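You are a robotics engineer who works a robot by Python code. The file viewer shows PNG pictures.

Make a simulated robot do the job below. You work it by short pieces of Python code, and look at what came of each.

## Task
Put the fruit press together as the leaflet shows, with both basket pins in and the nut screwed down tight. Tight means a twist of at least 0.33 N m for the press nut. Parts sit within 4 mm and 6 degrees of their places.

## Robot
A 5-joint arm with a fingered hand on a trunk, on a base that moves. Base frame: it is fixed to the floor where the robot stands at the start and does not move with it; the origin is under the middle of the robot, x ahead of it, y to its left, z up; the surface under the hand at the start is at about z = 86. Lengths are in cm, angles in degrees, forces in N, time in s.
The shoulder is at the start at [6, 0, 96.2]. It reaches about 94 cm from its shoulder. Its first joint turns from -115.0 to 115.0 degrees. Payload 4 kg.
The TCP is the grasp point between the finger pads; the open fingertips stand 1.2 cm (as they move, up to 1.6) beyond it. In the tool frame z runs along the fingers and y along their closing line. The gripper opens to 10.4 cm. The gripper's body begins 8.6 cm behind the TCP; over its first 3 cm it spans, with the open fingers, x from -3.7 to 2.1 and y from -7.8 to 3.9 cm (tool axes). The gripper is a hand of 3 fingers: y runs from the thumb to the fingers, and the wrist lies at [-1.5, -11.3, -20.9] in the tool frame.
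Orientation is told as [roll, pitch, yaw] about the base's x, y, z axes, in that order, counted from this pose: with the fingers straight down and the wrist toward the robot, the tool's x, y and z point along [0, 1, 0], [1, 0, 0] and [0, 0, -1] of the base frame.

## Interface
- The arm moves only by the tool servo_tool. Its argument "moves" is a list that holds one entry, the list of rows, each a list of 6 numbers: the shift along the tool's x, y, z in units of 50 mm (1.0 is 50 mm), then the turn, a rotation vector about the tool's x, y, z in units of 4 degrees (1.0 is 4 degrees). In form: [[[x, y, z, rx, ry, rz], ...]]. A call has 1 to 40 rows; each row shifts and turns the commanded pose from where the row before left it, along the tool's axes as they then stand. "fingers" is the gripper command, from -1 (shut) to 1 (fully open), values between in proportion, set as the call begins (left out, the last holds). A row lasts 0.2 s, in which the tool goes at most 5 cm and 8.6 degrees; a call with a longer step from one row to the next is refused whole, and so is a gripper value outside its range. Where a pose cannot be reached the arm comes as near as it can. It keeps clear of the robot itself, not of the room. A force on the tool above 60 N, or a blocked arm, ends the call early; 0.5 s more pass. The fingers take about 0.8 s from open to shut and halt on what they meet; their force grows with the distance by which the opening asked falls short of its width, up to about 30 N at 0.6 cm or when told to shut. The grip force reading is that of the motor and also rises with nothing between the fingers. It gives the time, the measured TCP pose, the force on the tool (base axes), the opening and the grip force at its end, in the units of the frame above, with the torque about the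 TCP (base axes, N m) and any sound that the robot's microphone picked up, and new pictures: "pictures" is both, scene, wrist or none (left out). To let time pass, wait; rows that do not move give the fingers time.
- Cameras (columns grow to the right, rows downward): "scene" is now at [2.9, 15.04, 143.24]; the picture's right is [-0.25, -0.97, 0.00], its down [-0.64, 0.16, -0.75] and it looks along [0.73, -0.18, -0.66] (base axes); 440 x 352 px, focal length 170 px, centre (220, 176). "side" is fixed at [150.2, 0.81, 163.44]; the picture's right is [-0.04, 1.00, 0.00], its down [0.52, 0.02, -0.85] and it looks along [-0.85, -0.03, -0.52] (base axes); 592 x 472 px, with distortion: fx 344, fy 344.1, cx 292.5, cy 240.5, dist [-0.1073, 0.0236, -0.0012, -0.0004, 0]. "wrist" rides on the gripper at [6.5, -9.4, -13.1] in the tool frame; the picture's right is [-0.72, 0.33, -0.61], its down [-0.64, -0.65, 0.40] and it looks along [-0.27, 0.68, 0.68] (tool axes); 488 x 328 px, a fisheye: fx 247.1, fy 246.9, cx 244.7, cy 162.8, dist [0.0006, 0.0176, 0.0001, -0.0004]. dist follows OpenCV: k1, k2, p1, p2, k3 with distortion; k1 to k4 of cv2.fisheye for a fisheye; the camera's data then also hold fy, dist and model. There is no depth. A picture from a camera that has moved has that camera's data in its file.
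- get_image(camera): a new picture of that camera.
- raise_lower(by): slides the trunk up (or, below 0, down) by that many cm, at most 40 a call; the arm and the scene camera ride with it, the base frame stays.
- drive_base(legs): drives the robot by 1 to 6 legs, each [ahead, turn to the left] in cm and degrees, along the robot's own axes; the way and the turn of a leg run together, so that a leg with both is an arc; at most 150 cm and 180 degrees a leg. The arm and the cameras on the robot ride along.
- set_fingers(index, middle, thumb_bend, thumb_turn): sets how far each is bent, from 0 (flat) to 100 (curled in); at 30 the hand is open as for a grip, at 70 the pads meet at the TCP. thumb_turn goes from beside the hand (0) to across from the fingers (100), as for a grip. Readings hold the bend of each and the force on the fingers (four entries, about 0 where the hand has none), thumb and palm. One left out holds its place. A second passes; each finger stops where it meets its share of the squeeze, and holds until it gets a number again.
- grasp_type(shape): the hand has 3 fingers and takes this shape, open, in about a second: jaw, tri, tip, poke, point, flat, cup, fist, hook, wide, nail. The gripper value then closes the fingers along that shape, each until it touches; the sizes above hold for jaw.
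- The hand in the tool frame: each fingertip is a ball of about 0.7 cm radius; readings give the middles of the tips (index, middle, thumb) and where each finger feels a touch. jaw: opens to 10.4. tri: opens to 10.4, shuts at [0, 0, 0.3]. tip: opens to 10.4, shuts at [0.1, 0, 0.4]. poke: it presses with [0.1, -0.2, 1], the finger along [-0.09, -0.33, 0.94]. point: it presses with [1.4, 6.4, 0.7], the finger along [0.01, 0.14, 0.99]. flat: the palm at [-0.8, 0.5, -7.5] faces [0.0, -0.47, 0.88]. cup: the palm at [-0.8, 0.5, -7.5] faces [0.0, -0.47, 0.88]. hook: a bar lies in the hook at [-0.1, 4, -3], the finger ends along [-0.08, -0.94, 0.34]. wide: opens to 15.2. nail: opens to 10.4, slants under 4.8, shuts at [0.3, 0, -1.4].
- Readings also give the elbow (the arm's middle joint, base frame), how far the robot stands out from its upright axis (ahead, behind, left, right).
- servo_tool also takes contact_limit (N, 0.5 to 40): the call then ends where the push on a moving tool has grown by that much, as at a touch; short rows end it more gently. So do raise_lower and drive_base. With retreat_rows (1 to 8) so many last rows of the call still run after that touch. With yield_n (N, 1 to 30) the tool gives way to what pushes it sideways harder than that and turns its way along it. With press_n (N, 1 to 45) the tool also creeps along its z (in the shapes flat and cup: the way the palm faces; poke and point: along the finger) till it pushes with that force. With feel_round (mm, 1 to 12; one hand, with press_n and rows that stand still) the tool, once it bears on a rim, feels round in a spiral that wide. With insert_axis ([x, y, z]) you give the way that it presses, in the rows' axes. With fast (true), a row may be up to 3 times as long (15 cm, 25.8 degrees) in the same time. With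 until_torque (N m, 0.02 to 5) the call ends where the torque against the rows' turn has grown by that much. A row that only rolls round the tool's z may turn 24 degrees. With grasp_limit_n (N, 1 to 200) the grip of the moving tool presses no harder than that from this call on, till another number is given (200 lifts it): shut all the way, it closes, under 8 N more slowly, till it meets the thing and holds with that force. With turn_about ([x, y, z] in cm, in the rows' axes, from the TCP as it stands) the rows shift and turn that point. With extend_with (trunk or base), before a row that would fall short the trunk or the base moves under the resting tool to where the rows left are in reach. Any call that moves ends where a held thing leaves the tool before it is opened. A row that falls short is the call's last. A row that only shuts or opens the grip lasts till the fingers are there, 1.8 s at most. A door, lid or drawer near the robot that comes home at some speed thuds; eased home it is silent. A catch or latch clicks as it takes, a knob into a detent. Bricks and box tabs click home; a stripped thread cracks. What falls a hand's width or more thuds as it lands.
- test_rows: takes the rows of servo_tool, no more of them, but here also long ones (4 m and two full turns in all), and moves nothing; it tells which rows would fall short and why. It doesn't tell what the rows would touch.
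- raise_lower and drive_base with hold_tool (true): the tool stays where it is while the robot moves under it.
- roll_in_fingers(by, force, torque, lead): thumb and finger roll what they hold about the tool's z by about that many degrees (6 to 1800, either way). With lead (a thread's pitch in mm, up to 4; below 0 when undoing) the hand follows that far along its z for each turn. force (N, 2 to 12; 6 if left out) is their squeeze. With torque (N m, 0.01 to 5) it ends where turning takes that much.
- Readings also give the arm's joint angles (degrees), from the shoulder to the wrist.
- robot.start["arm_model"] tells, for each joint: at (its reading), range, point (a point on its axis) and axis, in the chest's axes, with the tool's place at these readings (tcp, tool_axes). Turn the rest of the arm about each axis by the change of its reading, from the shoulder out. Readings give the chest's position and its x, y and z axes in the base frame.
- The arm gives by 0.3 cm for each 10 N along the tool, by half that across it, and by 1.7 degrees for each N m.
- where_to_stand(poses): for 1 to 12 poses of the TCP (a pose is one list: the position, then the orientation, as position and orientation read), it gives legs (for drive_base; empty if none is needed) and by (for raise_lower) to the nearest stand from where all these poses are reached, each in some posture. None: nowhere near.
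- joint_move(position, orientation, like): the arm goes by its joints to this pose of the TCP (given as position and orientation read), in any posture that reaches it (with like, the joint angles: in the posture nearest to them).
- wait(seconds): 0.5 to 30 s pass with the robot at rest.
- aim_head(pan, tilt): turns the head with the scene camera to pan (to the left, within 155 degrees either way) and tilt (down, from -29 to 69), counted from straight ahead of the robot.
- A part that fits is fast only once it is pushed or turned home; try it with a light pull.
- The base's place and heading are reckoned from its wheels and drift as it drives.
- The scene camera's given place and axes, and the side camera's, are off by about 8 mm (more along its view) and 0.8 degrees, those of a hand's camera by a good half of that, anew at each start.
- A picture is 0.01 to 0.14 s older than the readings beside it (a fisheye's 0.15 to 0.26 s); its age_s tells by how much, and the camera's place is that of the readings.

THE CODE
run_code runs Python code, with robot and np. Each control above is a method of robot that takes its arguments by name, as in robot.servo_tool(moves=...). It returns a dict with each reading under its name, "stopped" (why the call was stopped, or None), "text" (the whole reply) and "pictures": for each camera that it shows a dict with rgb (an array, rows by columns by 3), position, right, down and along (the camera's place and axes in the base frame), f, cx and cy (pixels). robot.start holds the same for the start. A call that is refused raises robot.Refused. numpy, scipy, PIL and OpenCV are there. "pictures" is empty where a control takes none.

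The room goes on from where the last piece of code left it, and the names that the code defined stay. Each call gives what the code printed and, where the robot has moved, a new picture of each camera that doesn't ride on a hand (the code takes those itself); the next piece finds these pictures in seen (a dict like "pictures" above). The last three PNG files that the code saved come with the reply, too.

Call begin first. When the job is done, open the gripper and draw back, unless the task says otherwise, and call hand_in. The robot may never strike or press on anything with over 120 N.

Request:
begin()

```text
The code runs in /workdir/runs/start0.
time: 0.0
position: [56.4, 36.79, 120.19]
orientation: [0.2, -0.1, 34.6]
contact_force: [0.8, -0.9, 0.5]
moment: [-0.07, -0.03, -0.03]
grip_width: 10.36
grasp_force: 0.1
shape: jaw
bend: [30.0, 30.0, 30.0, 97.0]
finger forces: [0.2, 0.1, 0.1, 0.0, 0.0, 0.1]
fingertips: [[0.68, 5.84, 0.26], [-1.04, 5.9, 0.42], [-0.02, -6.0, 0.2]]
joint angles: [-34.8, 28.9, 0.0, 38.4, 0.0, 75.7, 0.3]
elbow: [22.21, 11.01, 124.1]
trunk travel left (down, up): [-47.5, 51.5]
robot x, y, heading: [-0.03, 0.18, 0.2]
stands out: [63.7, 28.6, 41.7, 32.6]
chest position: [-0.1, 0.11, 96.24]
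chest axes: [[1.0, 0.0, 0.0], [0.0, 1.0, -0.0002], [0.0, 0.0002, 1.0]]
head pan, tilt: [-14.3, 41.6]
at 0 s; pictures: scene, side
```

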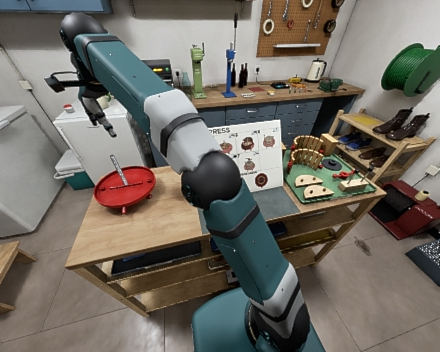

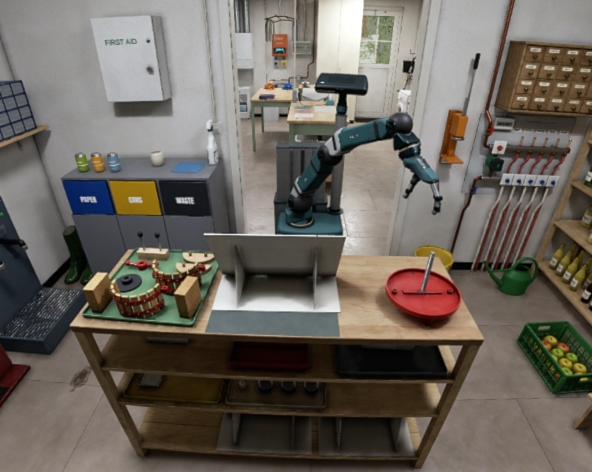

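```python
import json, os
from PIL import Image
s=robot.start
for k,v in s.items():
    if k!='pictures': print(k, v)
for k,p in s['pictures'].items():
    print(k,{a:(b if a!='rgb' else b.shape) for a,b in p.items()})
def save(p,name,scale=2,crop=None):
    im=Image.fromarray(np.asarray(p['rgb']).astype(np.uint8))
    if crop: im=im.crop(crop)
    im=im.resize((int(im.width*scale),int(im.height*scale)),Image.LANCZOS)
    im.save(name)
r=robot.get_image(camera='wrist')
print(r.keys())
print(r['text'])
save(r['pictures']['wrist'],'w.png',2)
save(s['pictures']['scene'],'s.png',5,(180,100,400,230))
save(s['pictures']['side'],'d.png',3,(60,210,490,360))
```

```text
stopped None
text time: 0.0
position: [56.4, 36.79, 120.19]
orientation: [0.2, -0.1, 34.6]
contact_force: [0.8, -0.9, 0.5]
moment: [-0.07, -0.03, -0.03]
grip_width: 10.36
grasp_force: 0.1
shape: jaw
bend: [30.0, 30.0, 30.0, 97.0]
finger forces: [0.2, 0.1, 0.1, 0.0, 0.0, 0.1]
fingertips: [[0.68, 5.84, 0.26], [-1.04, 5.9, 0.42], [-0.02, -6.0, 0.2]]
joint angles: [-34.8, 28.9, 0.0, 38.4, 0.0, 75.7, 0.3]
elbow: [22.21, 11.01, 124.1]
trunk travel left (down, up): [-47.5, 51.5]
robot x, y, heading: [-0.03, 0.18, 0.2]
stands out: [63.7, 28.6, 41.7, 32.6]
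chest position: [-0.1, 0.11, 96.24]
chest axes: [[1.0, 0.0, 0.0], [0.0, 1.0, -0.0002], [0.0, 0.0002, 1.0]]
head pan, tilt: [-14.3, 41.6]
time 0.0
position [56.4, 36.79, 120.19]
orientation [0.2, -0.1, 34.6]
contact_force [0.8, -0.9, 0.5]
moment [-0.07, -0.03, -0.03]
grip_width 10.36
grasp_force 0.1
shape jaw
bend [30.0, 30.0, 30.0, 97.0]
finger forces [0.2, 0.1, 0.1, 0.0, 0.0, 0.1]
fingertips [[0.68, 5.84, 0.26], [-1.04, 5.9, 0.42], [-0.02, -6.0, 0.2]]
joint angles [-34.8, 28.9, 0.0, 38.4, 0.0, 75.7, 0.3]
elbow [22.21, 11.01, 124.1]
trunk travel left (down, up) [-47.5, 51.5]
robot x, y, heading [-0.03, 0.18, 0.2]
stands out [63.7, 28.6, 41.7, 32.6]
chest position [-0.1, 0.11, 96.24]
chest axes [[1.0, 0.0, 0.0], [0.0, 1.0, -0.0002], [0.0, 0.0002, 1.0]]
head pan, tilt [-14.3, 41.6]
arm_model {'at': [-34.76, 28.95, 0.0, 38.39, 0.0, 75.66, 0.31], 'range': [[-112.0, 112.0], [-18.0, 155.0], [0.0, 0.0], [2.0, 147.0], [0.0, 0.0], [-115.0, 115.0], [-172.0, 172.0]], 'point': [[6.0, -0.01, -9.99], [6.0, -0.02, 0.01], [10.05, 2.79, 8.92], [22.18, 11.21, 27.9], [29.6, 16.36, 35.72], [47.88, 29.04, 45.01], [51.34, 31.45, 39.42]], 'axis': [[0.0, 0.0002, -1.0], [-0.5702, 0.8215, 0.0001], [0.0, 0.0, 0.0], [-0.5702, 0.8215, 0.0001], [0.0, 0.0, 0.0], [-0.5702, 0.8215, 0.0001], [0.4945, 0.3433, -0.7985]], 'slides': [False, False, False, False, False, False, False], 'tcp': [56.34, 36.78, 24.1], 'tool_axes': [[-0.5666, 0.824, 0.0034], [0.824, 0.5666, 0.0002], [-0.0018, 0.0029, -1.0]]}
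scene {'position': array([  2.9 ,  15.04, 143.24]), 'right': array([-2.467e-01, -9.691e-01,  2.000e-04]), 'down': array([-0.6429,  0.1635, -0.7483]), 'along': array([ 0.7252, -0.1847, -0.6633]), 'f': 170.3, 'cx': 220.0, 'cy': 176.0, 'age_s': 0.032, 'rgb': (352, 440, 3)}
wrist {'position': array([ 44.98,  36.91, 133.42]), 'right': array([ 0.677 , -0.4096,  0.6115]), 'down': array([-0.1758, -0.8968, -0.406 ]), 'along': array([ 0.7147,  0.1673, -0.6791]), 'f': 247.1, 'cx': 244.7, 'cy': 162.8, 'fy': 246.9, 'dist': array([ 0.0006,  0.0176,  0.0001, -0.0004]), 'model': 'fisheye', 'age_s': 0.214, 'rgb': (328, 488, 3)}
side {'position': array([150.2 ,   0.81, 163.44]), 'right': array([-0.0406,  0.9992,  0.    ]), 'down': array([ 0.5203,  0.0212, -0.8537]), 'along': array([-0.853 , -0.0347, -0.5207]), 'f': 344.0, 'cx': 292.5, 'cy': 240.5, 'fy': 344.1, 'dist': array([-0.1073,  0.0236, -0.0012, -0.0004,  0.    ]), 'model': 'radial', 'age_s': 0.072, 'rgb': (472, 592, 3)}
dict_keys(['stopped', 'text', 'taken', 'pictures'])
taken
at 0 s; pictures: w.png, s.png, d.png
```

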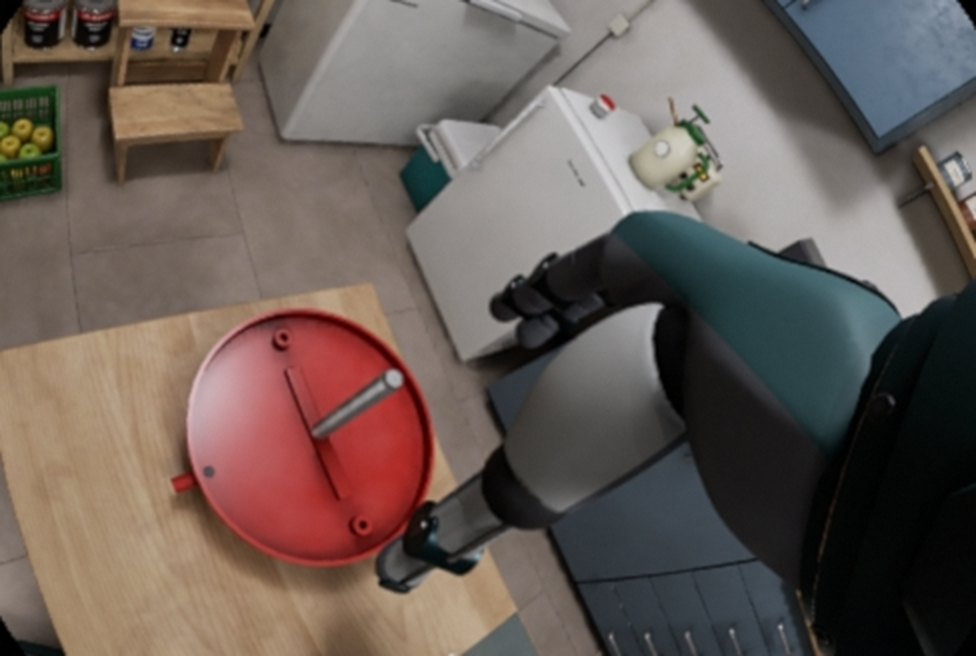

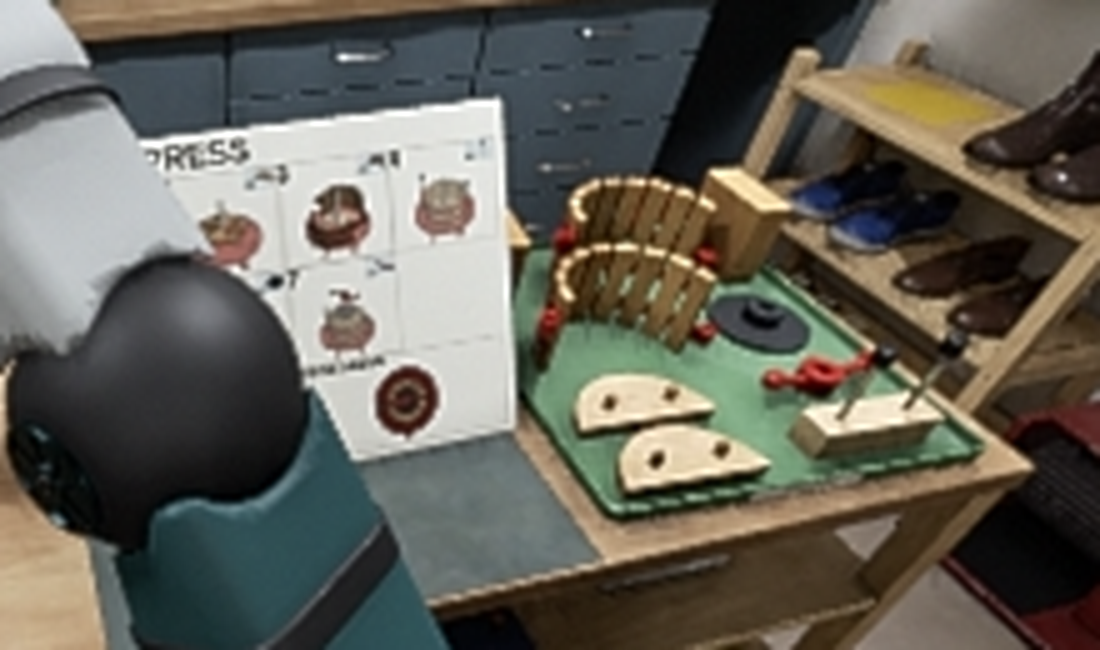

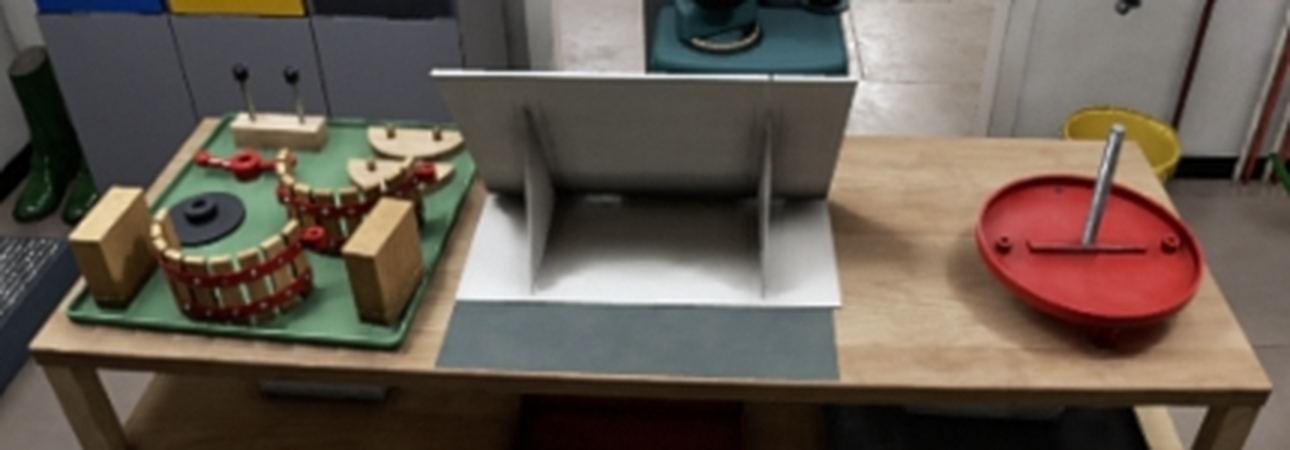

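```python
import cv2
from scipy.spatial.transform import Rotation as Rot
from scipy.optimize import least_squares
from PIL import ImageDraw
np.set_printoptions(precision=2,suppress=True,linewidth=150)
R0=np.array([[0,1,0],[1,0,0],[0,0,-1.]]).T
def o2R(o): return Rot.from_euler('xyz',o,degrees=True).as_matrix()@R0
def R2o(R): return Rot.from_matrix(R@R0.T).as_euler('xyz',degrees=True)
def camR(p): 
    M=np.array([p['right'],p['down'],p['along']],float).T
    u,_,vt=np.linalg.svd(M); return u@vt
def Kof(p): return np.array([[p['f'],0,p['cx']],[0,p.get('fy',p['f']),p['cy']],[0,0,1.]])
def ray(p,uv):
    uv=np.array(uv,float).reshape(-1,1,2)
    m=p.get('model')
    if m=='fisheye':
        x=(uv[:,0,0]-p['cx'])/p['f']; y=(uv[:,0,1]-p['cy'])/p['fy']
        td=np.hypot(x,y); th=td.copy(); k=p['dist']
        for i in range(20): th=td/(1+k[0]*th**2+k[1]*th**4+k[2]*th**6+k[3]*th**8)
        s=np.sin(th)/np.maximum(td,1e-9)
        d=np.stack([x*s,y*s,np.cos(th)],1)
    else:
        n=cv2.undistortPoints(uv,Kof(p),np.array(p.get('dist',np.zeros(5)),float))[:,0]
        d=np.c_[n,np.ones(len(n))]; d/=np.linalg.norm(d,axis=1)[:,None]
    d=d@camR(p).T
    return d[0] if len(d)==1 else d
def proj(p,X):
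    X=np.array(X,float); one=X.ndim==1
    c=(X.reshape(-1,3)-p['position'])@camR(p)
    m=p.get('model')
    if m=='fisheye':
        r=np.hypot(c[:,0],c[:,1]); th=np.arctan2(r,c[:,2]); k=p['dist']
        td=th*(1+k[0]*th**2+k[1]*th**4+k[2]*th**6+k[3]*th**8)
        uv=np.stack([p['f']*td*c[:,0]/np.maximum(r,1e-9)+p['cx'],p['fy']*td*c[:,1]/np.maximum(r,1e-9)+p['cy']],1)
    else:
        uv=cv2.projectPoints(c,np.zeros(3),np.zeros(3),Kof(p),np.array(p.get('dist',np.zeros(5)),float))[0][:,0]
    return uv[0] if one else uv
def onz(p,uv,z):
    d=ray(p,uv); o=np.array(p['position'])
    if d.ndim==1: return o+d*(z-o[2])/d[2]
    return o+d*((z-o[2])/d[:,2])[:,None]
def tri(obs):
    A=np.zeros((3,3)); b=np.zeros(3)
    for p,uv in obs:
        d=ray(p,uv); M=np.eye(3)-np.outer(d,d); A+=M; b+=M@p['position']
    X=np.linalg.solve(A,b)
    return X,[round(float(np.linalg.norm(proj(p,X)-uv)),1) for p,uv in obs]
S0=s['pictures']['scene']; D0=s['pictures']['side']; W0=r['pictures']['wrist']
def S(u,v): return (180+u/5,100+v/5)
def D(u,v): return (60+u/3,210+v/3)
print('leaf top right',tri([(S0,S(498,98)),(D0,D(431,72))]))
print('leaf top left',onz(D0,D(856,80),110))
print('spindle top',tri([(W0,(197,190)),(D0,D(1118,130))]),tri([(S0,(113,156)),(D0,D(1118,130))]))
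print('spindle base',tri([(W0,(159,217)),(D0,D(1090,243))]))
print('socket',tri([(W0,(141,170)),(D0,D(1171,242))]),tri([(W0,(181,262)),(D0,D(1004,243))]))
print('table corner',tri([(S0,S(1033,466)),(D0,D(205,118))]), onz(D0,D(30,349),86),onz(D0,D(1270,392),86),onz(D0,D(1135,140),86))
print('pins',tri([(S0,S(953,342)),(D0,D(240,72))]),tri([(S0,S(882,356)),(D0,D(291,75))]))
print('disc',tri([(S0,S(762,308)),(D0,D(201,206))]))
print('nut',tri([(S0,S(818,372)),(D0,D(247,160))]))
AM=s['arm_model']
def fk_chest(q):
    T=np.eye(4)
    for i in range(7):
        a=np.array(AM['axis'][i]); 
        if np.linalg.norm(a)<0.5: continue
        a=a/np.linalg.norm(a); R=Rot.from_rotvec(a*np.radians(q[i]-AM['at'][i])).as_matrix(); p=np.array(AM['point'][i])
        M=np.eye(4); M[:3,:3]=R; M[:3,3]=p-R@p; T=T@M
    E=np.eye(4); u,_,vt=np.linalg.svd(np.array(AM['tool_axes']).T); E[:3,:3]=u@vt; E[:3,3]=AM['tcp']
    return T@E
print(fk_chest([0,0,0,0,0,0,0]))
print(fk_chest([0,28.95,0,38.39,0,75.66,0]))
```

```text
leaf top right (array([ 65.69, -28.05, 112.96]), [1.5, 2.0])
leaf top left [ 59.77  13.25 110.  ]
spindle top (array([ 62.57,  40.86, 106.52]), [5.8, 2.6]) (array([ 62.97,  40.2 , 106.86]), [1.1, 1.2])
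spindle base (array([62.58, 40.88, 91.59]), [3.5, 2.0])
socket (array([62.31, 50.1 , 91.81]), [3.8, 2.2]) (array([63.01, 31.58, 91.56]), [5.2, 3.0])
table corner (array([ 35.3 , -72.09,  86.52]), [2.2, 1.9]) [ 78.71 -72.89  86.  ] [78.99 55.46 86.  ] [33.66 55.75 86.  ]
pins (array([ 41.69, -61.49,  98.04]), [1.9, 1.7]) (array([ 41.88, -54.57,  97.81]), [2.1, 2.0])
disc (array([ 58.51, -61.12,  89.56]), [1.5, 2.0])
nut (array([ 48.71, -59.48,  89.27]), [2.0, 2.2])
[[-0.   -0.8   0.6   9.52]
 [ 1.   -0.   -0.    1.48]
 [ 0.    0.6   0.8  92.94]
 [ 0.    0.    0.    1.  ]]
[[-0.    1.    0.   68.33]
 [ 1.    0.    0.    1.49]
 [ 0.    0.   -1.   24.09]
 [ 0.    0.    0.    1.  ]]
at 0 s; pictures: none, as the robot has not moved
```

```python
ST={}
def upd(r):
    for k,v in r.items():
        if k not in('pictures','text'): ST[k]=v
    return r
upd(s)
def chestT():
    T=np.eye(4); M=np.array(ST['chest axes']).T; u,_,vt=np.linalg.svd(M); T[:3,:3]=u@vt; T[:3,3]=ST['chest position']; return T
def curT():
    T=np.eye(4); T[:3,:3]=o2R(ST['orientation']); T[:3,3]=ST['position']; return T
def q5(): q=ST['joint angles']; return np.array([q[0],q[1],q[3],q[5],q[6]])
def q7(q): return [q[0],q[1],0,q[2],0,q[3],q[4]]
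LO=np.array([-112,-18,2,-115,-172.]);HI=np.array([112,155,147,115,172.])
def fk(q,C=None): return (chestT() if C is None else C)@fk_chest(q7(q))
def joints(q,C=None):
    C=chestT() if C is None else C
    T=np.eye(4); out=[]; qq=q7(q)
    for i in range(7):
        a=np.array(AM['axis'][i]); p=np.array(AM['point'][i])
        if np.linalg.norm(a)<0.5: continue
        out.append((C@T@np.r_[p,1])[:3])
        a=a/np.linalg.norm(a); R=Rot.from_rotvec(a*np.radians(qq[i]-AM['at'][i])).as_matrix()
        M=np.eye(4); M[:3,:3]=R; M[:3,3]=p-R@p; T=T@M
    return np.array(out)
RA=np.array([0,0.602,0.7985])
CAM=np.array([6.5,-9.4,-13.1])
def ik_pr(pos,pitch,roll,pt=(0,0,0),C=None,q0=None):
    """pitch = q2+q3+q4 (143 = fingers down at roll 0, 180 = roll axis down); pt: tool point"""
    pt=np.r_[pt,1]
    C_=chestT() if C is None else C
    l=np.linalg.inv(C_)@np.r_[pos,1]
    x0=[-np.degrees(np.arctan2(l[1],l[0]-6)),40,70] if q0 is None else q0[:3]
    f=lambda x:(fk([x[0],x[1],x[2],pitch-x[1]-x[2],roll],C_)@pt)[:3]-pos
    o=least_squares(f,np.clip(x0,LO[:3]+.1,HI[:3]-.1),bounds=(LO[:3],HI[:3]))
    x=o.x; q=np.array([x[0],x[1],x[2],pitch-x[1]-x[2],roll])
    return q,np.linalg.norm(o.fun)+max(0,abs(q[3])-115)
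def rows_from(Ts,T0):
    rows=[]
    for T in Ts:
        d=np.linalg.inv(T0)@T
        rows.append([float(x) for x in np.r_[d[:3,3]/5,np.degrees(Rot.from_matrix(d[:3,:3]).as_rotvec())/4]]); T0=T
    return rows
def brief(r):
    print('t',ST['time'],'pos',ST['position'],'ori',ST['orientation'],'F',ST['contact_force'],'M',ST['moment'],'w',ST['grip_width'],'gf',ST['grasp_force'],'q',q5(),'stop:',r.get('stopped'))
def qpath(qs,step=3.,ang=5.):
    Ts=[];qa=q5(); 
    for qb in qs:
        qb=np.array(qb,float); n=1
        while True:
            P=[fk(qa+(qb-qa)*i/n) for i in range(n+1)]
            rr=np.array(rows_from(P[1:],P[0]))
            m=max(np.linalg.norm(rr[:,:3],axis=1).max()*5/step,np.linalg.norm(rr[:,3:],axis=1).max()*4/ang)
            if m<=1: break
            n=max(n+1,int(n*m))
        Ts+=P[1:]; qa=qb
    return Ts
def run_rows(rows,quiet=False,**kw):
    for i in range(0,len(rows),40):
        r=upd(robot.servo_tool(moves=[rows[i:i+40]],**kw))
        if r['stopped']: break
    if not quiet: brief(r)
    return r
def goq(*qs,step=3.,ang=5.,**kw):
    Ts=qpath(qs,step,ang)
    return run_rows(rows_from(Ts,fk(q5())),**kw)
print(fk(q5()),curT())
for pos,pi,ro in [((33,0,118),125,0),((33,-15,118),125,0),((36,-15,118),125,60),((36,-15,118),125,-60),((40,-45,130),160,0)]:
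    q,e=ik_pr(np.array(pos),pi,ro,CAM); print(q,e,fk(q)[:3,3],joints(q)[2:4].ravel())
print(onz(S0,S(515,430),86),onz(S0,S(360,460),86))
```

```text
[[ -0.57   0.82  -0.    56.18]
 [  0.82   0.57   0.    36.91]
 [  0.     0.    -1.   120.37]
 [  0.     0.     0.     1.  ]] [[ -0.57   0.82  -0.    56.4 ]
 [  0.82   0.57   0.    36.79]
 [  0.     0.    -1.   120.19]
 [  0.     0.     0.     1.  ]]
[ 14.05 -18.   123.52  19.48   0.  ] 6.455538067357859 [ 50.39  -9.48 107.41] [ -0.83   1.78 129.68  33.28  -6.76 123.8 ]
[ 42.92 -18.   122.43  20.57   0.  ] 2.578808565997628 [ 40.32 -29.85 108.08] [  0.82   4.82 129.68  26.64 -19.2  124.46]
[ 37.37 -18.   134.97   8.03  60.  ] 2.637621604250766 [ 44.28 -24.42 103.06] [  0.39   4.31 129.68  26.84 -15.91 116.93]
[ 28.82 -11.63 109.29  27.34 -60.  ] 3.351623381340333e-14 [ 48.58 -26.   113.21] [  3.11   1.63 130.24  34.33 -15.55 129.22]
[ 61.1   47.17  12.3  100.54   0.  ] 0.39281272878628076 [ 36.61 -52.41 114.49] [ 19.15 -23.91 116.58  33.   -48.99 137.81]
[ 51.15 -28.15  86.  ] [ 51.15 -12.38  86.  ]
at 0 s; pictures: none, as the robot has not moved
```

```python
PICS={}
def shot(cam,name=None):
    p=robot.get_image(camera=cam)['pictures'][cam]; p=dict(p); p['tcp']=curT(); p['state']=dict(ST)
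    if name: PICS[name]=p
    return p
def rect(p,O,U,V,w,h,ppc=20):
    xs=(np.arange(int(w*ppc))+.5)/ppc; ys=(np.arange(int(h*ppc))+.5)/ppc
    X,Y=np.meshgrid(xs,ys); P=np.array(O)+X[...,None]*np.array(U)+Y[...,None]*np.array(V)
    uv=proj(p,P.reshape(-1,3)).reshape(*X.shape,2).astype(np.float32)
    return cv2.remap(np.asarray(p['rgb']).astype(np.uint8),uv[...,0],uv[...,1],cv2.INTER_CUBIC)
q1,e=ik_pr(np.array((38,0,135)),135,0,CAM);print(q1,e,fk(q1)[:3,3])
q2,e=ik_pr(np.array((38,-10,123)),135,0,CAM);print(q2,e,fk(q2)[:3,3])
goq(q1)
goq(q2)
print(fk(q2)[:3,3],fk(q5())[:3,3])
p=shot('wrist','leaf1'); save(p,'w.png',2.5)
```

```text
[ 14.62 -15.26  90.76  59.5    0.  ] 5.3933328689780875e-11 [ 47.13  -9.1  123.34]
[ 31.23 -16.38 111.42  39.96   0.  ] 1.888293221827313e-14 [ 44.15 -21.33 111.34]
t 4.5 pos [47.16, -9.12, 123.26] ori [-0.1, -8.2, -14.5] F [0.2, -0.1, 0.3] M [0.01, 0.0, 0.02] w 10.36 gf 0.0 q [ 14.5 -15.3  90.9  59.4  -0.1] stop: None
t 6.2 pos [44.01, -21.35, 111.04] ori [-0.1, -8.0, -31.3] F [0.7, -0.1, -0.1] M [0.0, 0.02, 0.0] w 10.36 gf 0.1 q [ 31.4 -16.7 111.8  40.   -0.2] stop: None
[ 44.16 -21.35 111.33] [ 43.9  -21.36 111.23]
at 6 s; pictures: scene, side, w.png
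```

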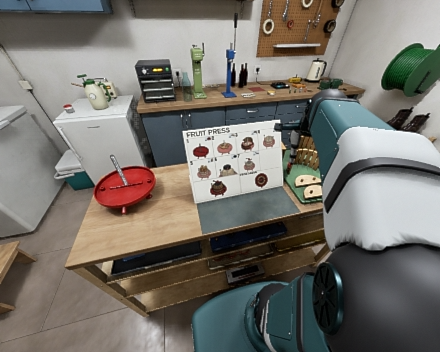

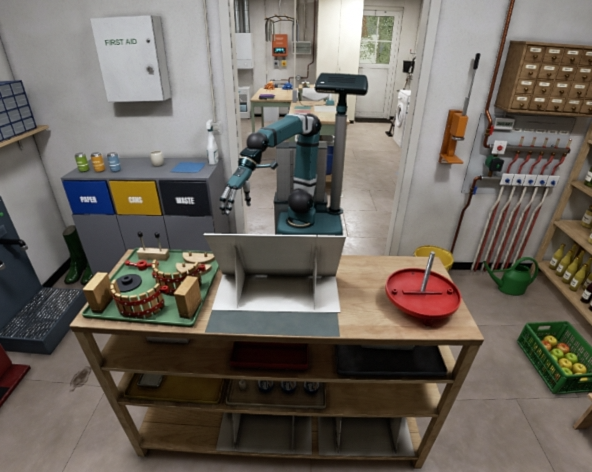

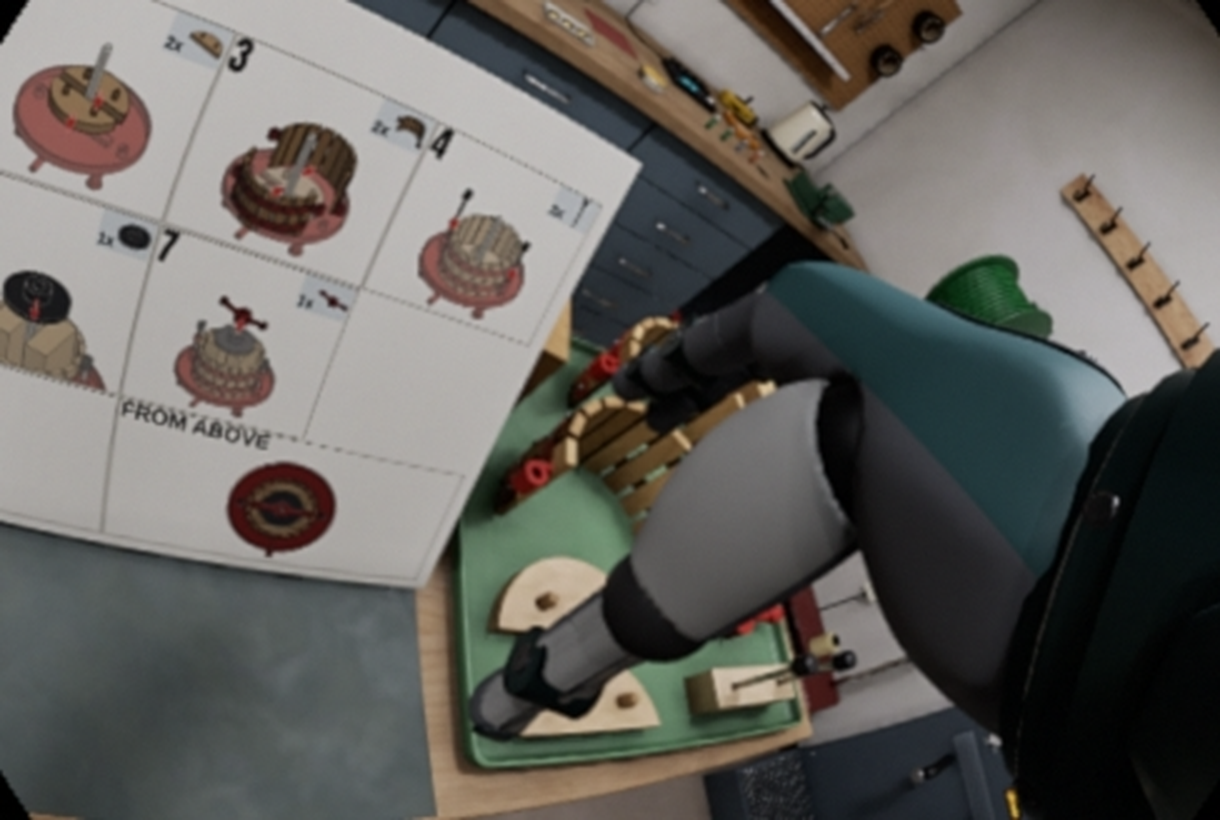

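```python
LN=np.array([-0.882,0,0.472]); LV=np.array([-0.472,0,-0.882]); LOr=np.array([65.6,13.5,113.])
HB=np.array([[x,y,z,1] for x in(-2.8,2.4) for y in(-6.8,7.4) for z in(-12.9,1.1)])
def lclr(q): return (((fk(q)@HB.T).T[:,:3]-LOr)@LN).min()
cands=[]
for pos,pi,ro in [((39,-8,117),130,-20),((39,0,117),130,0),((39,6,117),130,0)]:
    q,e=ik_pr(np.array(pos),pi,ro,CAM); print(q,e,fk(q)[:3,3],lclr(q),(np.array(pos)-LOr)@LN); cands.append(q)
for i,q in enumerate(cands):
    if lclr(q)>2.5:
        goq(q); p=shot('wrist',f'leaf{i+2}')
        Image.fromarray(rect(p,LOr,(0,-1,0),LV,43,32,28)).save(f'l{i}.png')
```

```text
[ 24.63 -13.02 115.51  27.51 -20.  ] 2.624262887475154e-13 [ 48.72 -19.31 108.07] 5.5490083352218385 25.349199999999996
[ 14.13 -17.73 122.67  25.06   0.  ] 2.3195064689924497e-13 [ 49.15  -9.26 106.35] 4.751562084370124 25.349199999999996
[  3.63 -16.77 121.89  24.88   0.  ] 3.5704330589399866e-14 [ 50.67  -1.25 106.35] 3.6099324481821817 25.349199999999996
t 7.9 pos [48.89, -19.41, 108.04] ori [-15.3, -10.9, -8.5] F [0.1, -0.2, -0.7] M [0.0, -0.04, -0.01] w 10.36 gf 0.2 q [ 24.6 -12.8 115.2  27.6 -19.8] stop: None
t 9.2 pos [49.23, -9.49, 106.22] ori [-0.1, -13.2, -14.0] F [0.3, 0.7, 0.2] M [-0.01, 0.02, 0.02] w 10.36 gf 0.0 q [ 14.3 -17.8 122.8  24.7  -0.3] stop: None
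t 10.2 pos [50.74, -1.42, 106.39] ori [0.0, -12.8, -3.9] F [-0.6, -0.3, -0.1] M [0.0, 0.0, -0.01] w 10.36 gf 0.0 q [  3.8 -16.6 121.6  25.2   0.1] stop: None
at 10 s; pictures: scene, side, l0.png, l1.png, l2.png
```

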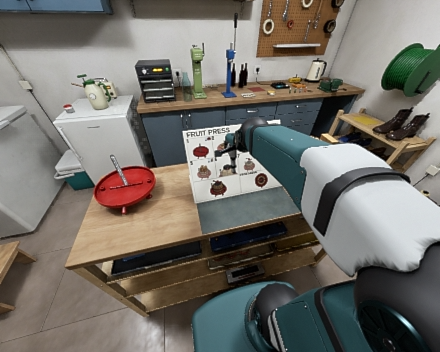

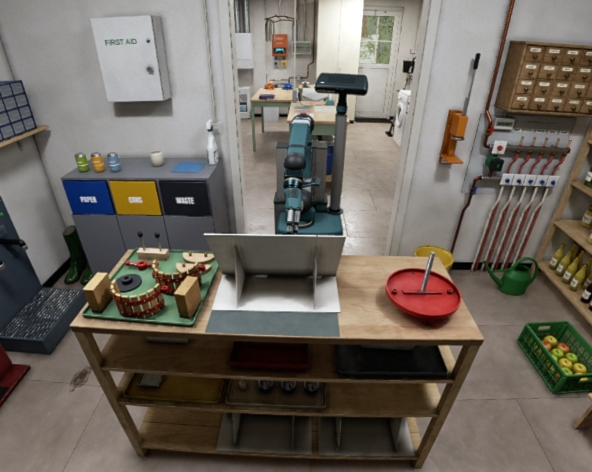

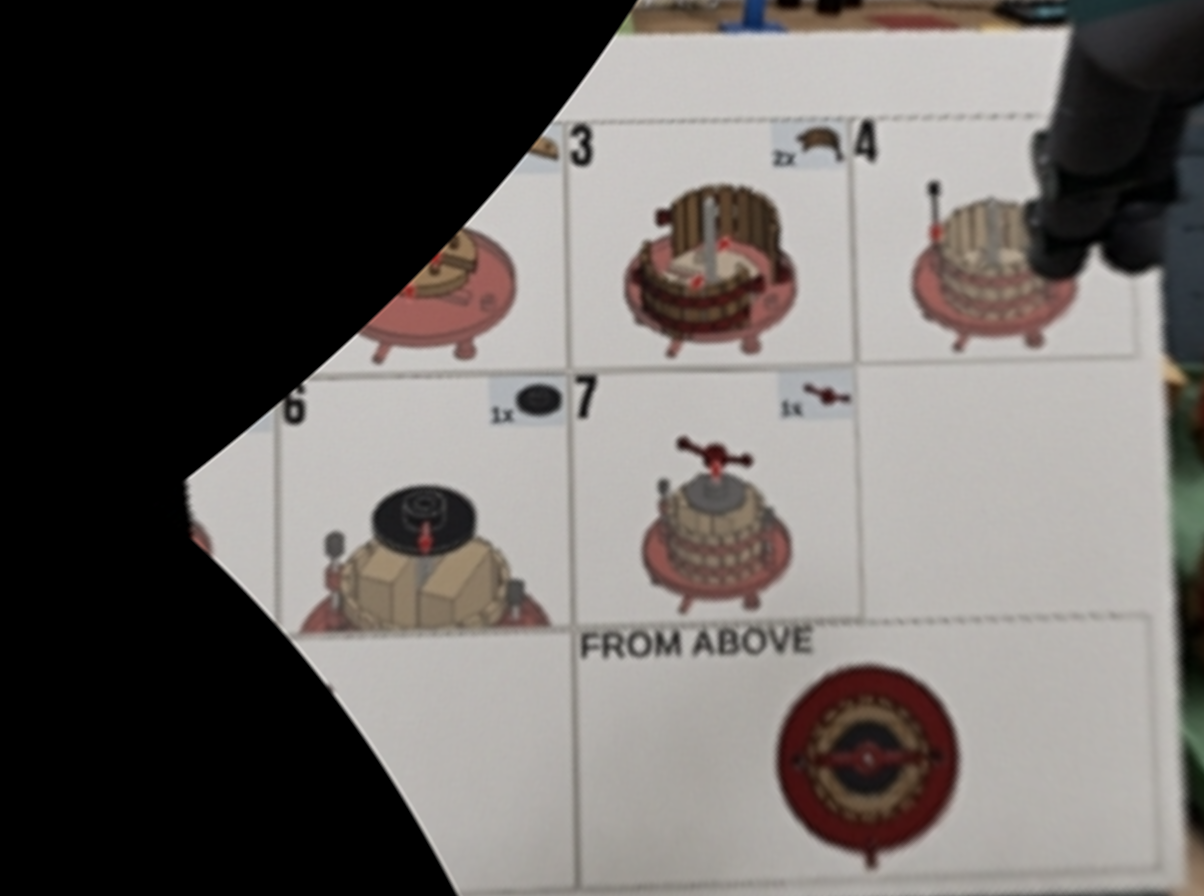

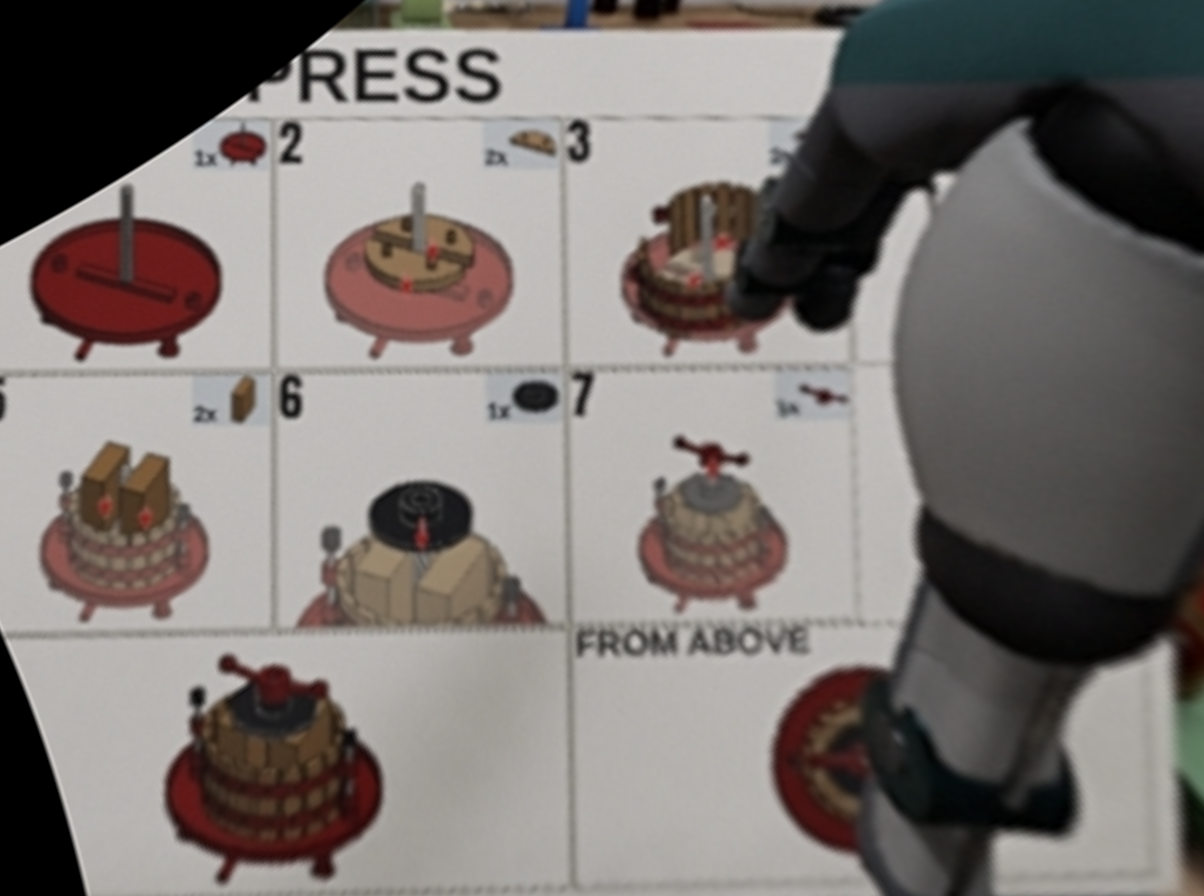

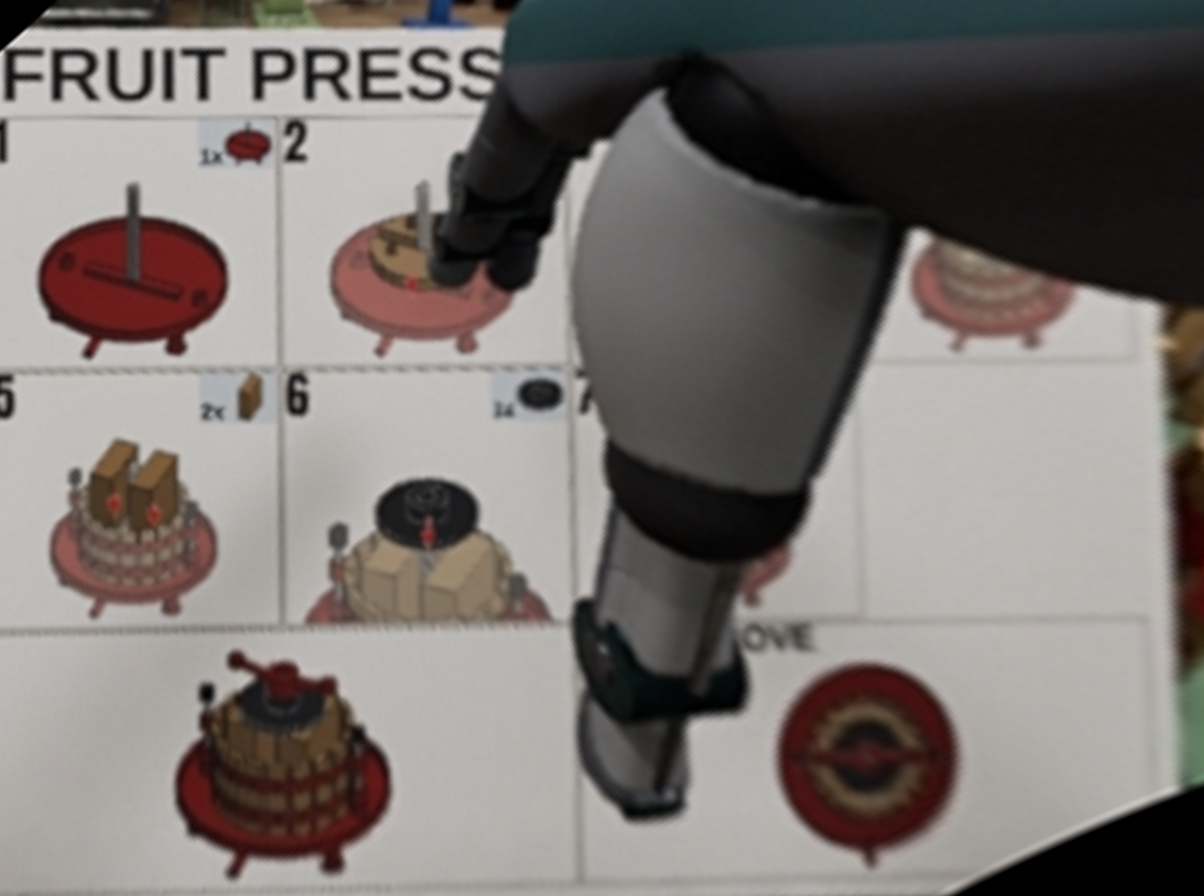

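```python
import time; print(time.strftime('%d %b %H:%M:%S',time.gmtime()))
p=PICS['leaf4']; Tc=np.eye(4); Tc[:3,:3]=camR(p); Tc[:3,3]=p['position']
TCAM=np.linalg.inv(p['tcp'])@Tc; print(TCAM)
def fakecam(T):
    C=T@TCAM; d={k:W0[k] for k in('f','fy','cx','cy','dist','model')}
    d.update(position=C[:3,3],right=C[:3,0],down=C[:3,1],along=C[:3,2]); return d
from matplotlib.path import Path
FREE=Path([(25,25),(300,15),(290,100),(235,140),(235,210),(175,270),(170,310),(25,305)])
def lpt(u,v): return LOr+np.array([0,-1,0])*u/28+LV*v/28
HB2=np.vstack([HB,[[9,-12,-13,1],[9,-7,-13,1],[9,-12,-17,1],[9,-7,-17,1],[-1.5,-11.3,-20.9,1]]])
def clr2(T):
    P=(T@HB2.T).T[:,:3]; return min(((P-LOr)@LN).min(),P[:,2].min()-86)
rng=np.random.default_rng(0)
def bestview(c,half=3.5,N=6000):
    best=None; C=chestT()
    pts=np.array([c+np.array([0,1,0])*a+LV*b for a in(-half,half) for b in(-half,half)])
    q=q5(); sc=-1
    for i in range(N):
        qq=np.clip((q if sc>0 and i%4 else q5())+rng.normal(size=5)*np.array([10,10,12,15,20])*(rng.choice([1,.3,.1]) if sc>0 else 1),LO+3,HI-3)
        T=fk(qq,C)
        if clr2(T)<3.5: continue
        f=fakecam(T); uv=proj(f,pts)
        if not FREE.contains_points(uv).all(): continue
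        a=min(np.linalg.norm(uv[0]-uv[1]),np.linalg.norm(uv[0]-uv[2]),np.linalg.norm(uv[3]-uv[1]),np.linalg.norm(uv[3]-uv[2]))
        if a>sc: sc=a;q=qq
    return q,sc/2/half
VQ={}
for n,c in [('p2',lpt(420,260)),('p3',lpt(710,260)),('p5',lpt(130,520)),('p6',lpt(420,560)),('fin',lpt(275,760))]:
    VQ[n]=bestview(c,N=2500); print(n,VQ[n],fk(VQ[n][0])[:3,3])
```

```text
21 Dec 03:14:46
[[ -0.72  -0.64  -0.27   6.47]
 [  0.33  -0.65   0.68  -9.36]
 [ -0.61   0.41   0.68 -13.12]
 [  0.     0.     0.     1.  ]]
Traceback (most recent call last):
  File "code6", line 8, in <module>
    from matplotlib.path import Path
ModuleNotFoundError: No module named 'matplotlib'
at 10 s; pictures: none, as the robot has not moved
```

```python
FREE=np.array([(25,25),(300,15),(290,100),(235,140),(235,210),(175,270),(170,310),(25,305)],np.float32)
def infree(uv): return all(cv2.pointPolygonTest(FREE,(float(a),float(b)),False)>0 for a,b in uv)
def lpt(u,v): return LOr+np.array([0,-1,0])*u/28+LV*v/28
HB2=np.vstack([HB,[[9,-12,-13,1],[9,-7,-13,1],[9,-12,-17,1],[9,-7,-17,1],[-1.5,-11.3,-20.9,1]]])
def clr2(T):
    P=(T@HB2.T).T[:,:3]; return min(((P-LOr)@LN).min(),P[:,2].min()-86)
rng=np.random.default_rng(0)
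def bestview(c,half=3.5,N=6000):
    best=None; C=chestT()
    pts=np.array([c+np.array([0,1,0])*a+LV*b for a in(-half,half) for b in(-half,half)])
    q=q5(); sc=-1
    for i in range(N):
        qq=np.clip((q if sc>0 and i%4 else q5())+rng.normal(size=5)*np.array([10,10,12,15,20])*(rng.choice([1,.3,.1]) if sc>0 else 1),LO+3,HI-3)
        T=fk(qq,C)
        if clr2(T)<3.5: continue
        f=fakecam(T); uv=proj(f,pts)
        if not infree(uv): continue
        a=min(np.linalg.norm(uv[0]-uv[1]),np.linalg.norm(uv[0]-uv[2]),np.linalg.norm(uv[3]-uv[1]),np.linalg.norm(uv[3]-uv[2]))
        if a>sc: sc=a;q=qq
    return q,sc/2/half
VQ={}
for n,c in [('p2',lpt(420,260)),('p3',lpt(710,260)),('p5',lpt(130,520)),('p6',lpt(420,560)),('fin',lpt(275,760))]:
    VQ[n]=bestview(c,N=2500); print(n,VQ[n],fk(VQ[n][0])[:3,3])
```

```text
p2 (array([ 13.58,  -8.43, 133.31, -37.36,  14.56]), np.float64(13.069526631867472)) [ 58.53 -10.23 111.16]
p3 (array([ 16.76,  -8.71, 121.13,  39.75,  98.83]), np.float64(12.722393641346452)) [ 50.43  -9.94 100.43]
p5 (array([ -1.93, -11.99, 129.65,  43.38,  73.67]), np.float64(11.4594634219407)) [43.56  5.15 94.96]
p6 (array([ 20.36, -13.93, 137.98,  22.23,  37.99]), np.float64(11.410013004299804)) [ 43.11 -10.15  92.73]
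fin (array([ 12.43, -15.  , 138.32,  25.48,  23.75]), np.float64(9.690780878070361)) [42.1  -5.03 92.16]
at 10 s; pictures: none, as the robot has not moved
```

```python
qmid,e=ik_pr(np.array((43,-5,110)),150,60); print(qmid,e,clr2(fk(qmid)))
for i,(n,c) in enumerate([('p3',(710,260)),('p5',(130,520))]):
    Ts=qpath([qmid,VQ[n][0]]); m=min(clr2(T) for T in Ts); print(n,m)
    if m>2.5:
        goq(qmid,VQ[n][0]); p=shot('wrist',n)
        O=lpt(c[0]-(440 if n=='p3' else 170),c[1]-170)
        Image.fromarray(rect(p,O,(0,-1,0),LV,26 if n=='p3' else 22,13 if n=='p3' else 20,55)).save(f'l{i}.png')
goq(qmid)
```

```text
[ 13.21 -18.   112.4   55.6   60.  ] 2.8035988811770616 9.923720501187374
p3 3.7057807538726744
t 15.5 pos [50.62, -9.78, 100.31] ori [34.9, 36.4, -94.5] F [0.1, 0.6, 0.0] M [0.02, -0.02, 0.01] w 10.36 gf 0.1 q [ 16.4  -8.7 121.3  39.6  99.4] stop: None
p5 3.5266787856519954
t 19.1 pos [43.79, 4.87, 94.74] ori [21.0, 29.6, -59.8] F [0.1, -0.1, 1.1] M [-0.01, 0.02, -0.03] w 10.36 gf 0.0 q [ -1.7 -11.7 129.6  43.1  73.2] stop: None
t 21.0 pos [45.88, -5.32, 110.14] ori [27.0, 18.9, -60.1] F [0.1, 0.0, -0.2] M [-0.01, -0.02, 0.01] w 10.36 gf 0.1 q [ 13.1 -17.8 112.   56.   60. ] stop: None
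at 21 s; pictures: scene, side, l0.png, l1.png
```

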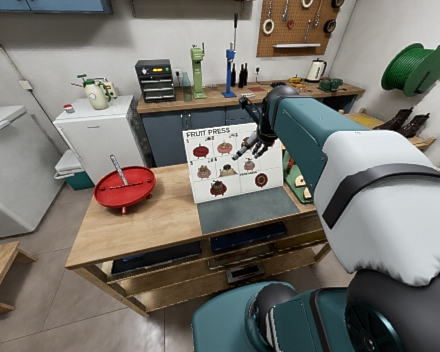

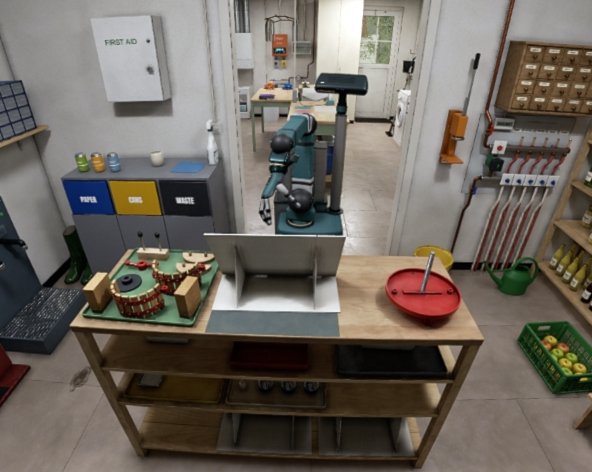

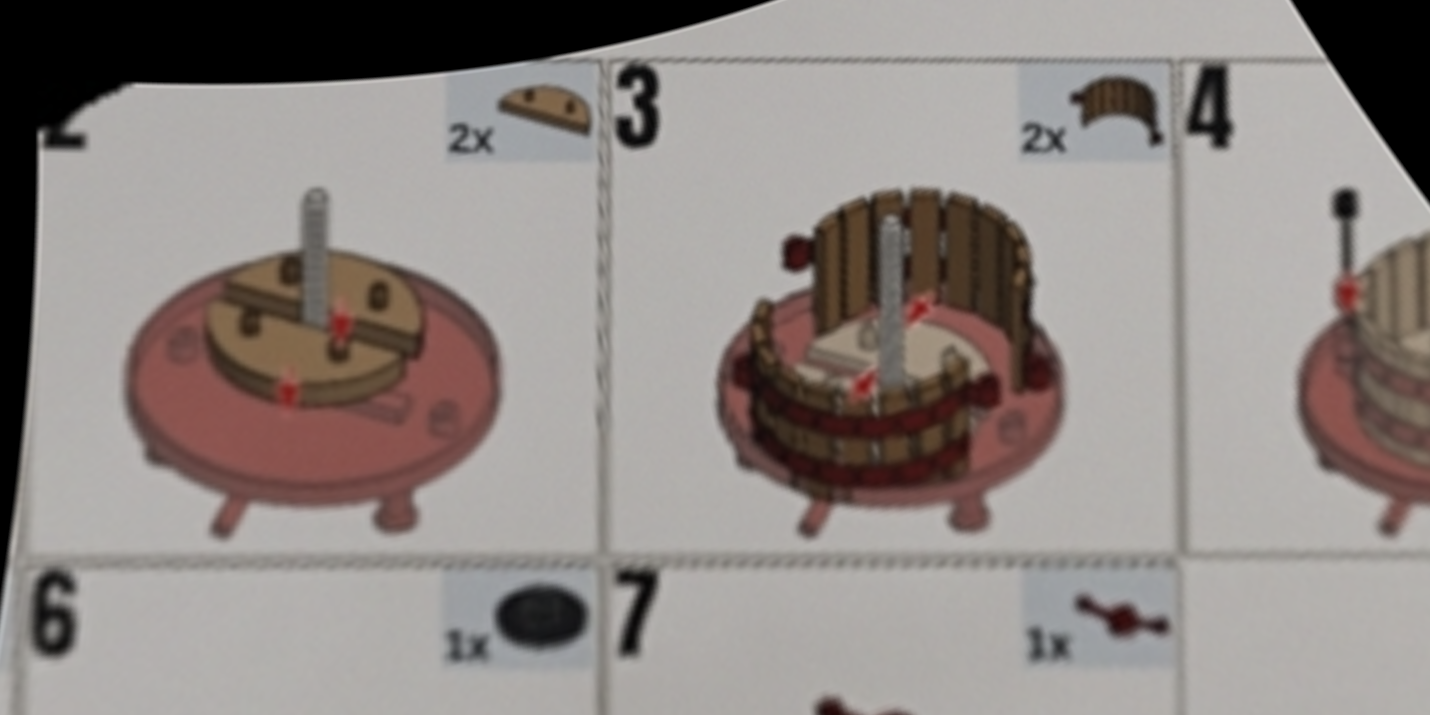

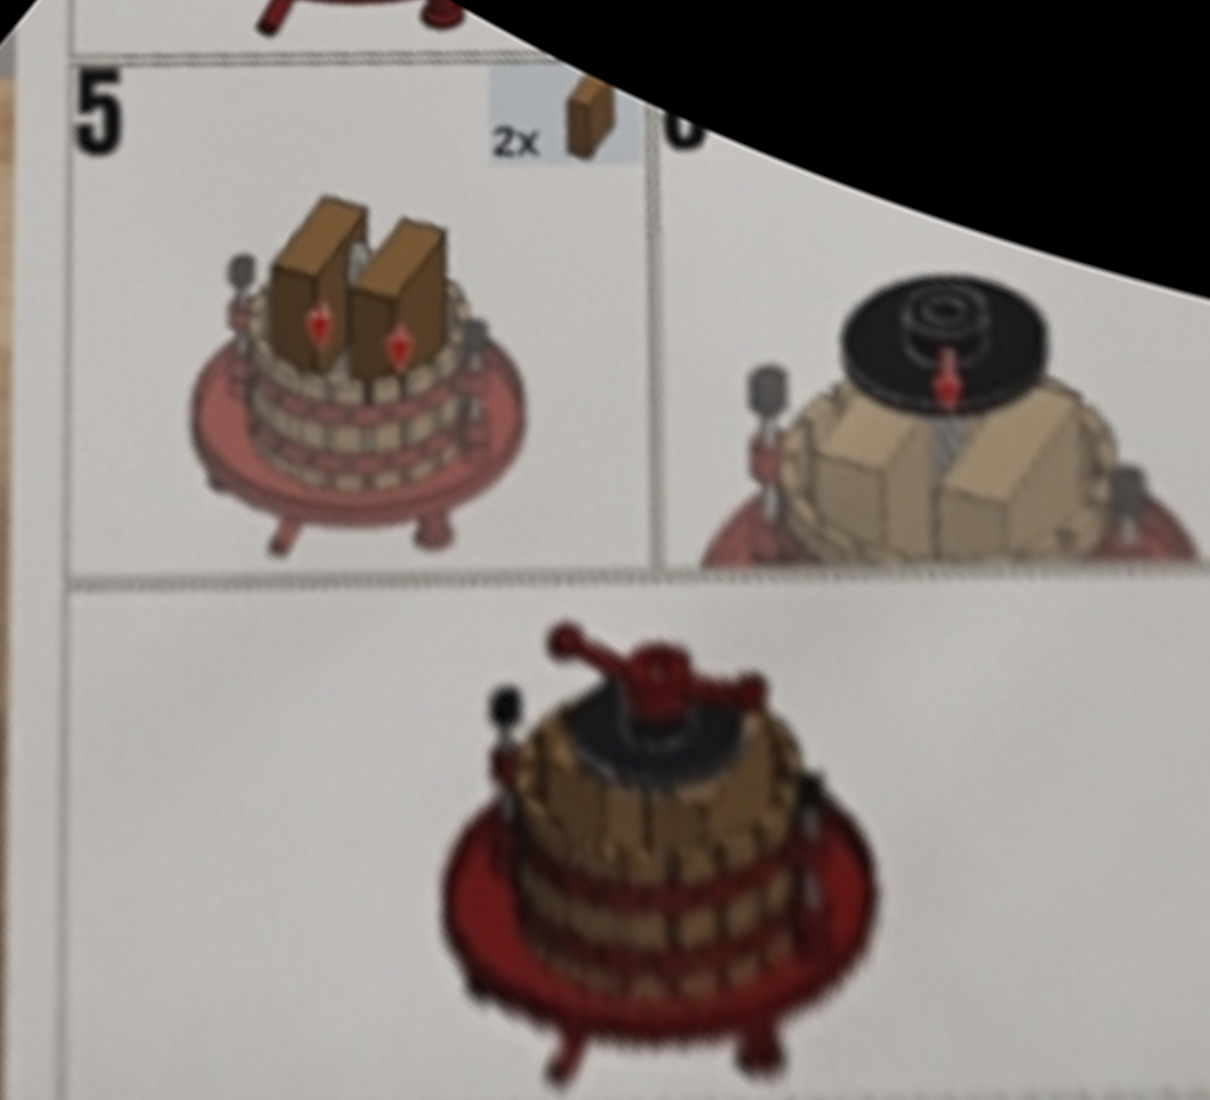

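```python
brief(upd(robot.raise_lower(by=18)))
def look(campos,pitch,roll,name,show=None,via=None):
    q,e=ik_pr(np.array(campos,float),pitch,roll,CAM)
    assert e<0.3,(q,e)
    goq(q); robot.wait(seconds=0.5); upd(robot.wait(seconds=0.5))
    p=shot('wrist',name)
    if show: save(p,show,2.5)
    return p
for c in [((45,-40,130),170,0),((45,-52,127),170,0),((52,-48,127),160,0)]:
    q,e=ik_pr(np.array(c[0],float),c[1],c[2],CAM); print(q,e,fk(q)[:3,3])
look((42,-42,132),170,0,'t1','l0.png')
look((42,-55,127),170,0,'t2','l1.png')
look((52,-48,127),160,0,'t3','l2.png');
```

```text
t 23.8 pos [46.01, -5.28, 128.16] ori [27.1, 18.9, -60.2] F [-0.2, -0.8, -0.6] M [0.02, -0.01, 0.03] w 10.36 gf 0.0 q [ 13.  -17.8 112.2  55.9  60.1] stop: None
[54.   32.82 67.52 69.66  0.  ] 2.1485915908392315e-11 [ 41.17 -45.79 114.06]
[60.23 60.83 22.99 86.18  0.  ] 1.0951187906277909e-11 [ 40.56 -57.33 111.06]
[53.16 62.33 19.8  77.87  0.  ] 6.703246762680666e-14 [ 49.89 -56.03 111.72]
t 27.9 pos [37.76, -47.51, 116.4] ori [0.0, 27.0, -57.8] F [0.5, -0.3, 0.2] M [0.03, -0.01, -0.02] w 10.36 gf 0.0 q [57.7 31.4 66.4 72.2  0.1] stop: None
Traceback (most recent call last):
  File "code9", line 13, in <module>
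    look((42,-55,127),170,0,'t2','l1.png')
    ~~~~^^^^^^^^^^^^^^^^^^^^^^^^^^^^^^^^^^
  File "code9", line 5, in look
    assert e<0.3,(q,e)
           ^^^^^
AssertionError: (array([63.85, 66.47, 12.3 , 91.24,  0.  ]), np.float64(0.38433131261788256))
at 29 s; pictures: scene, side, l0.png
```

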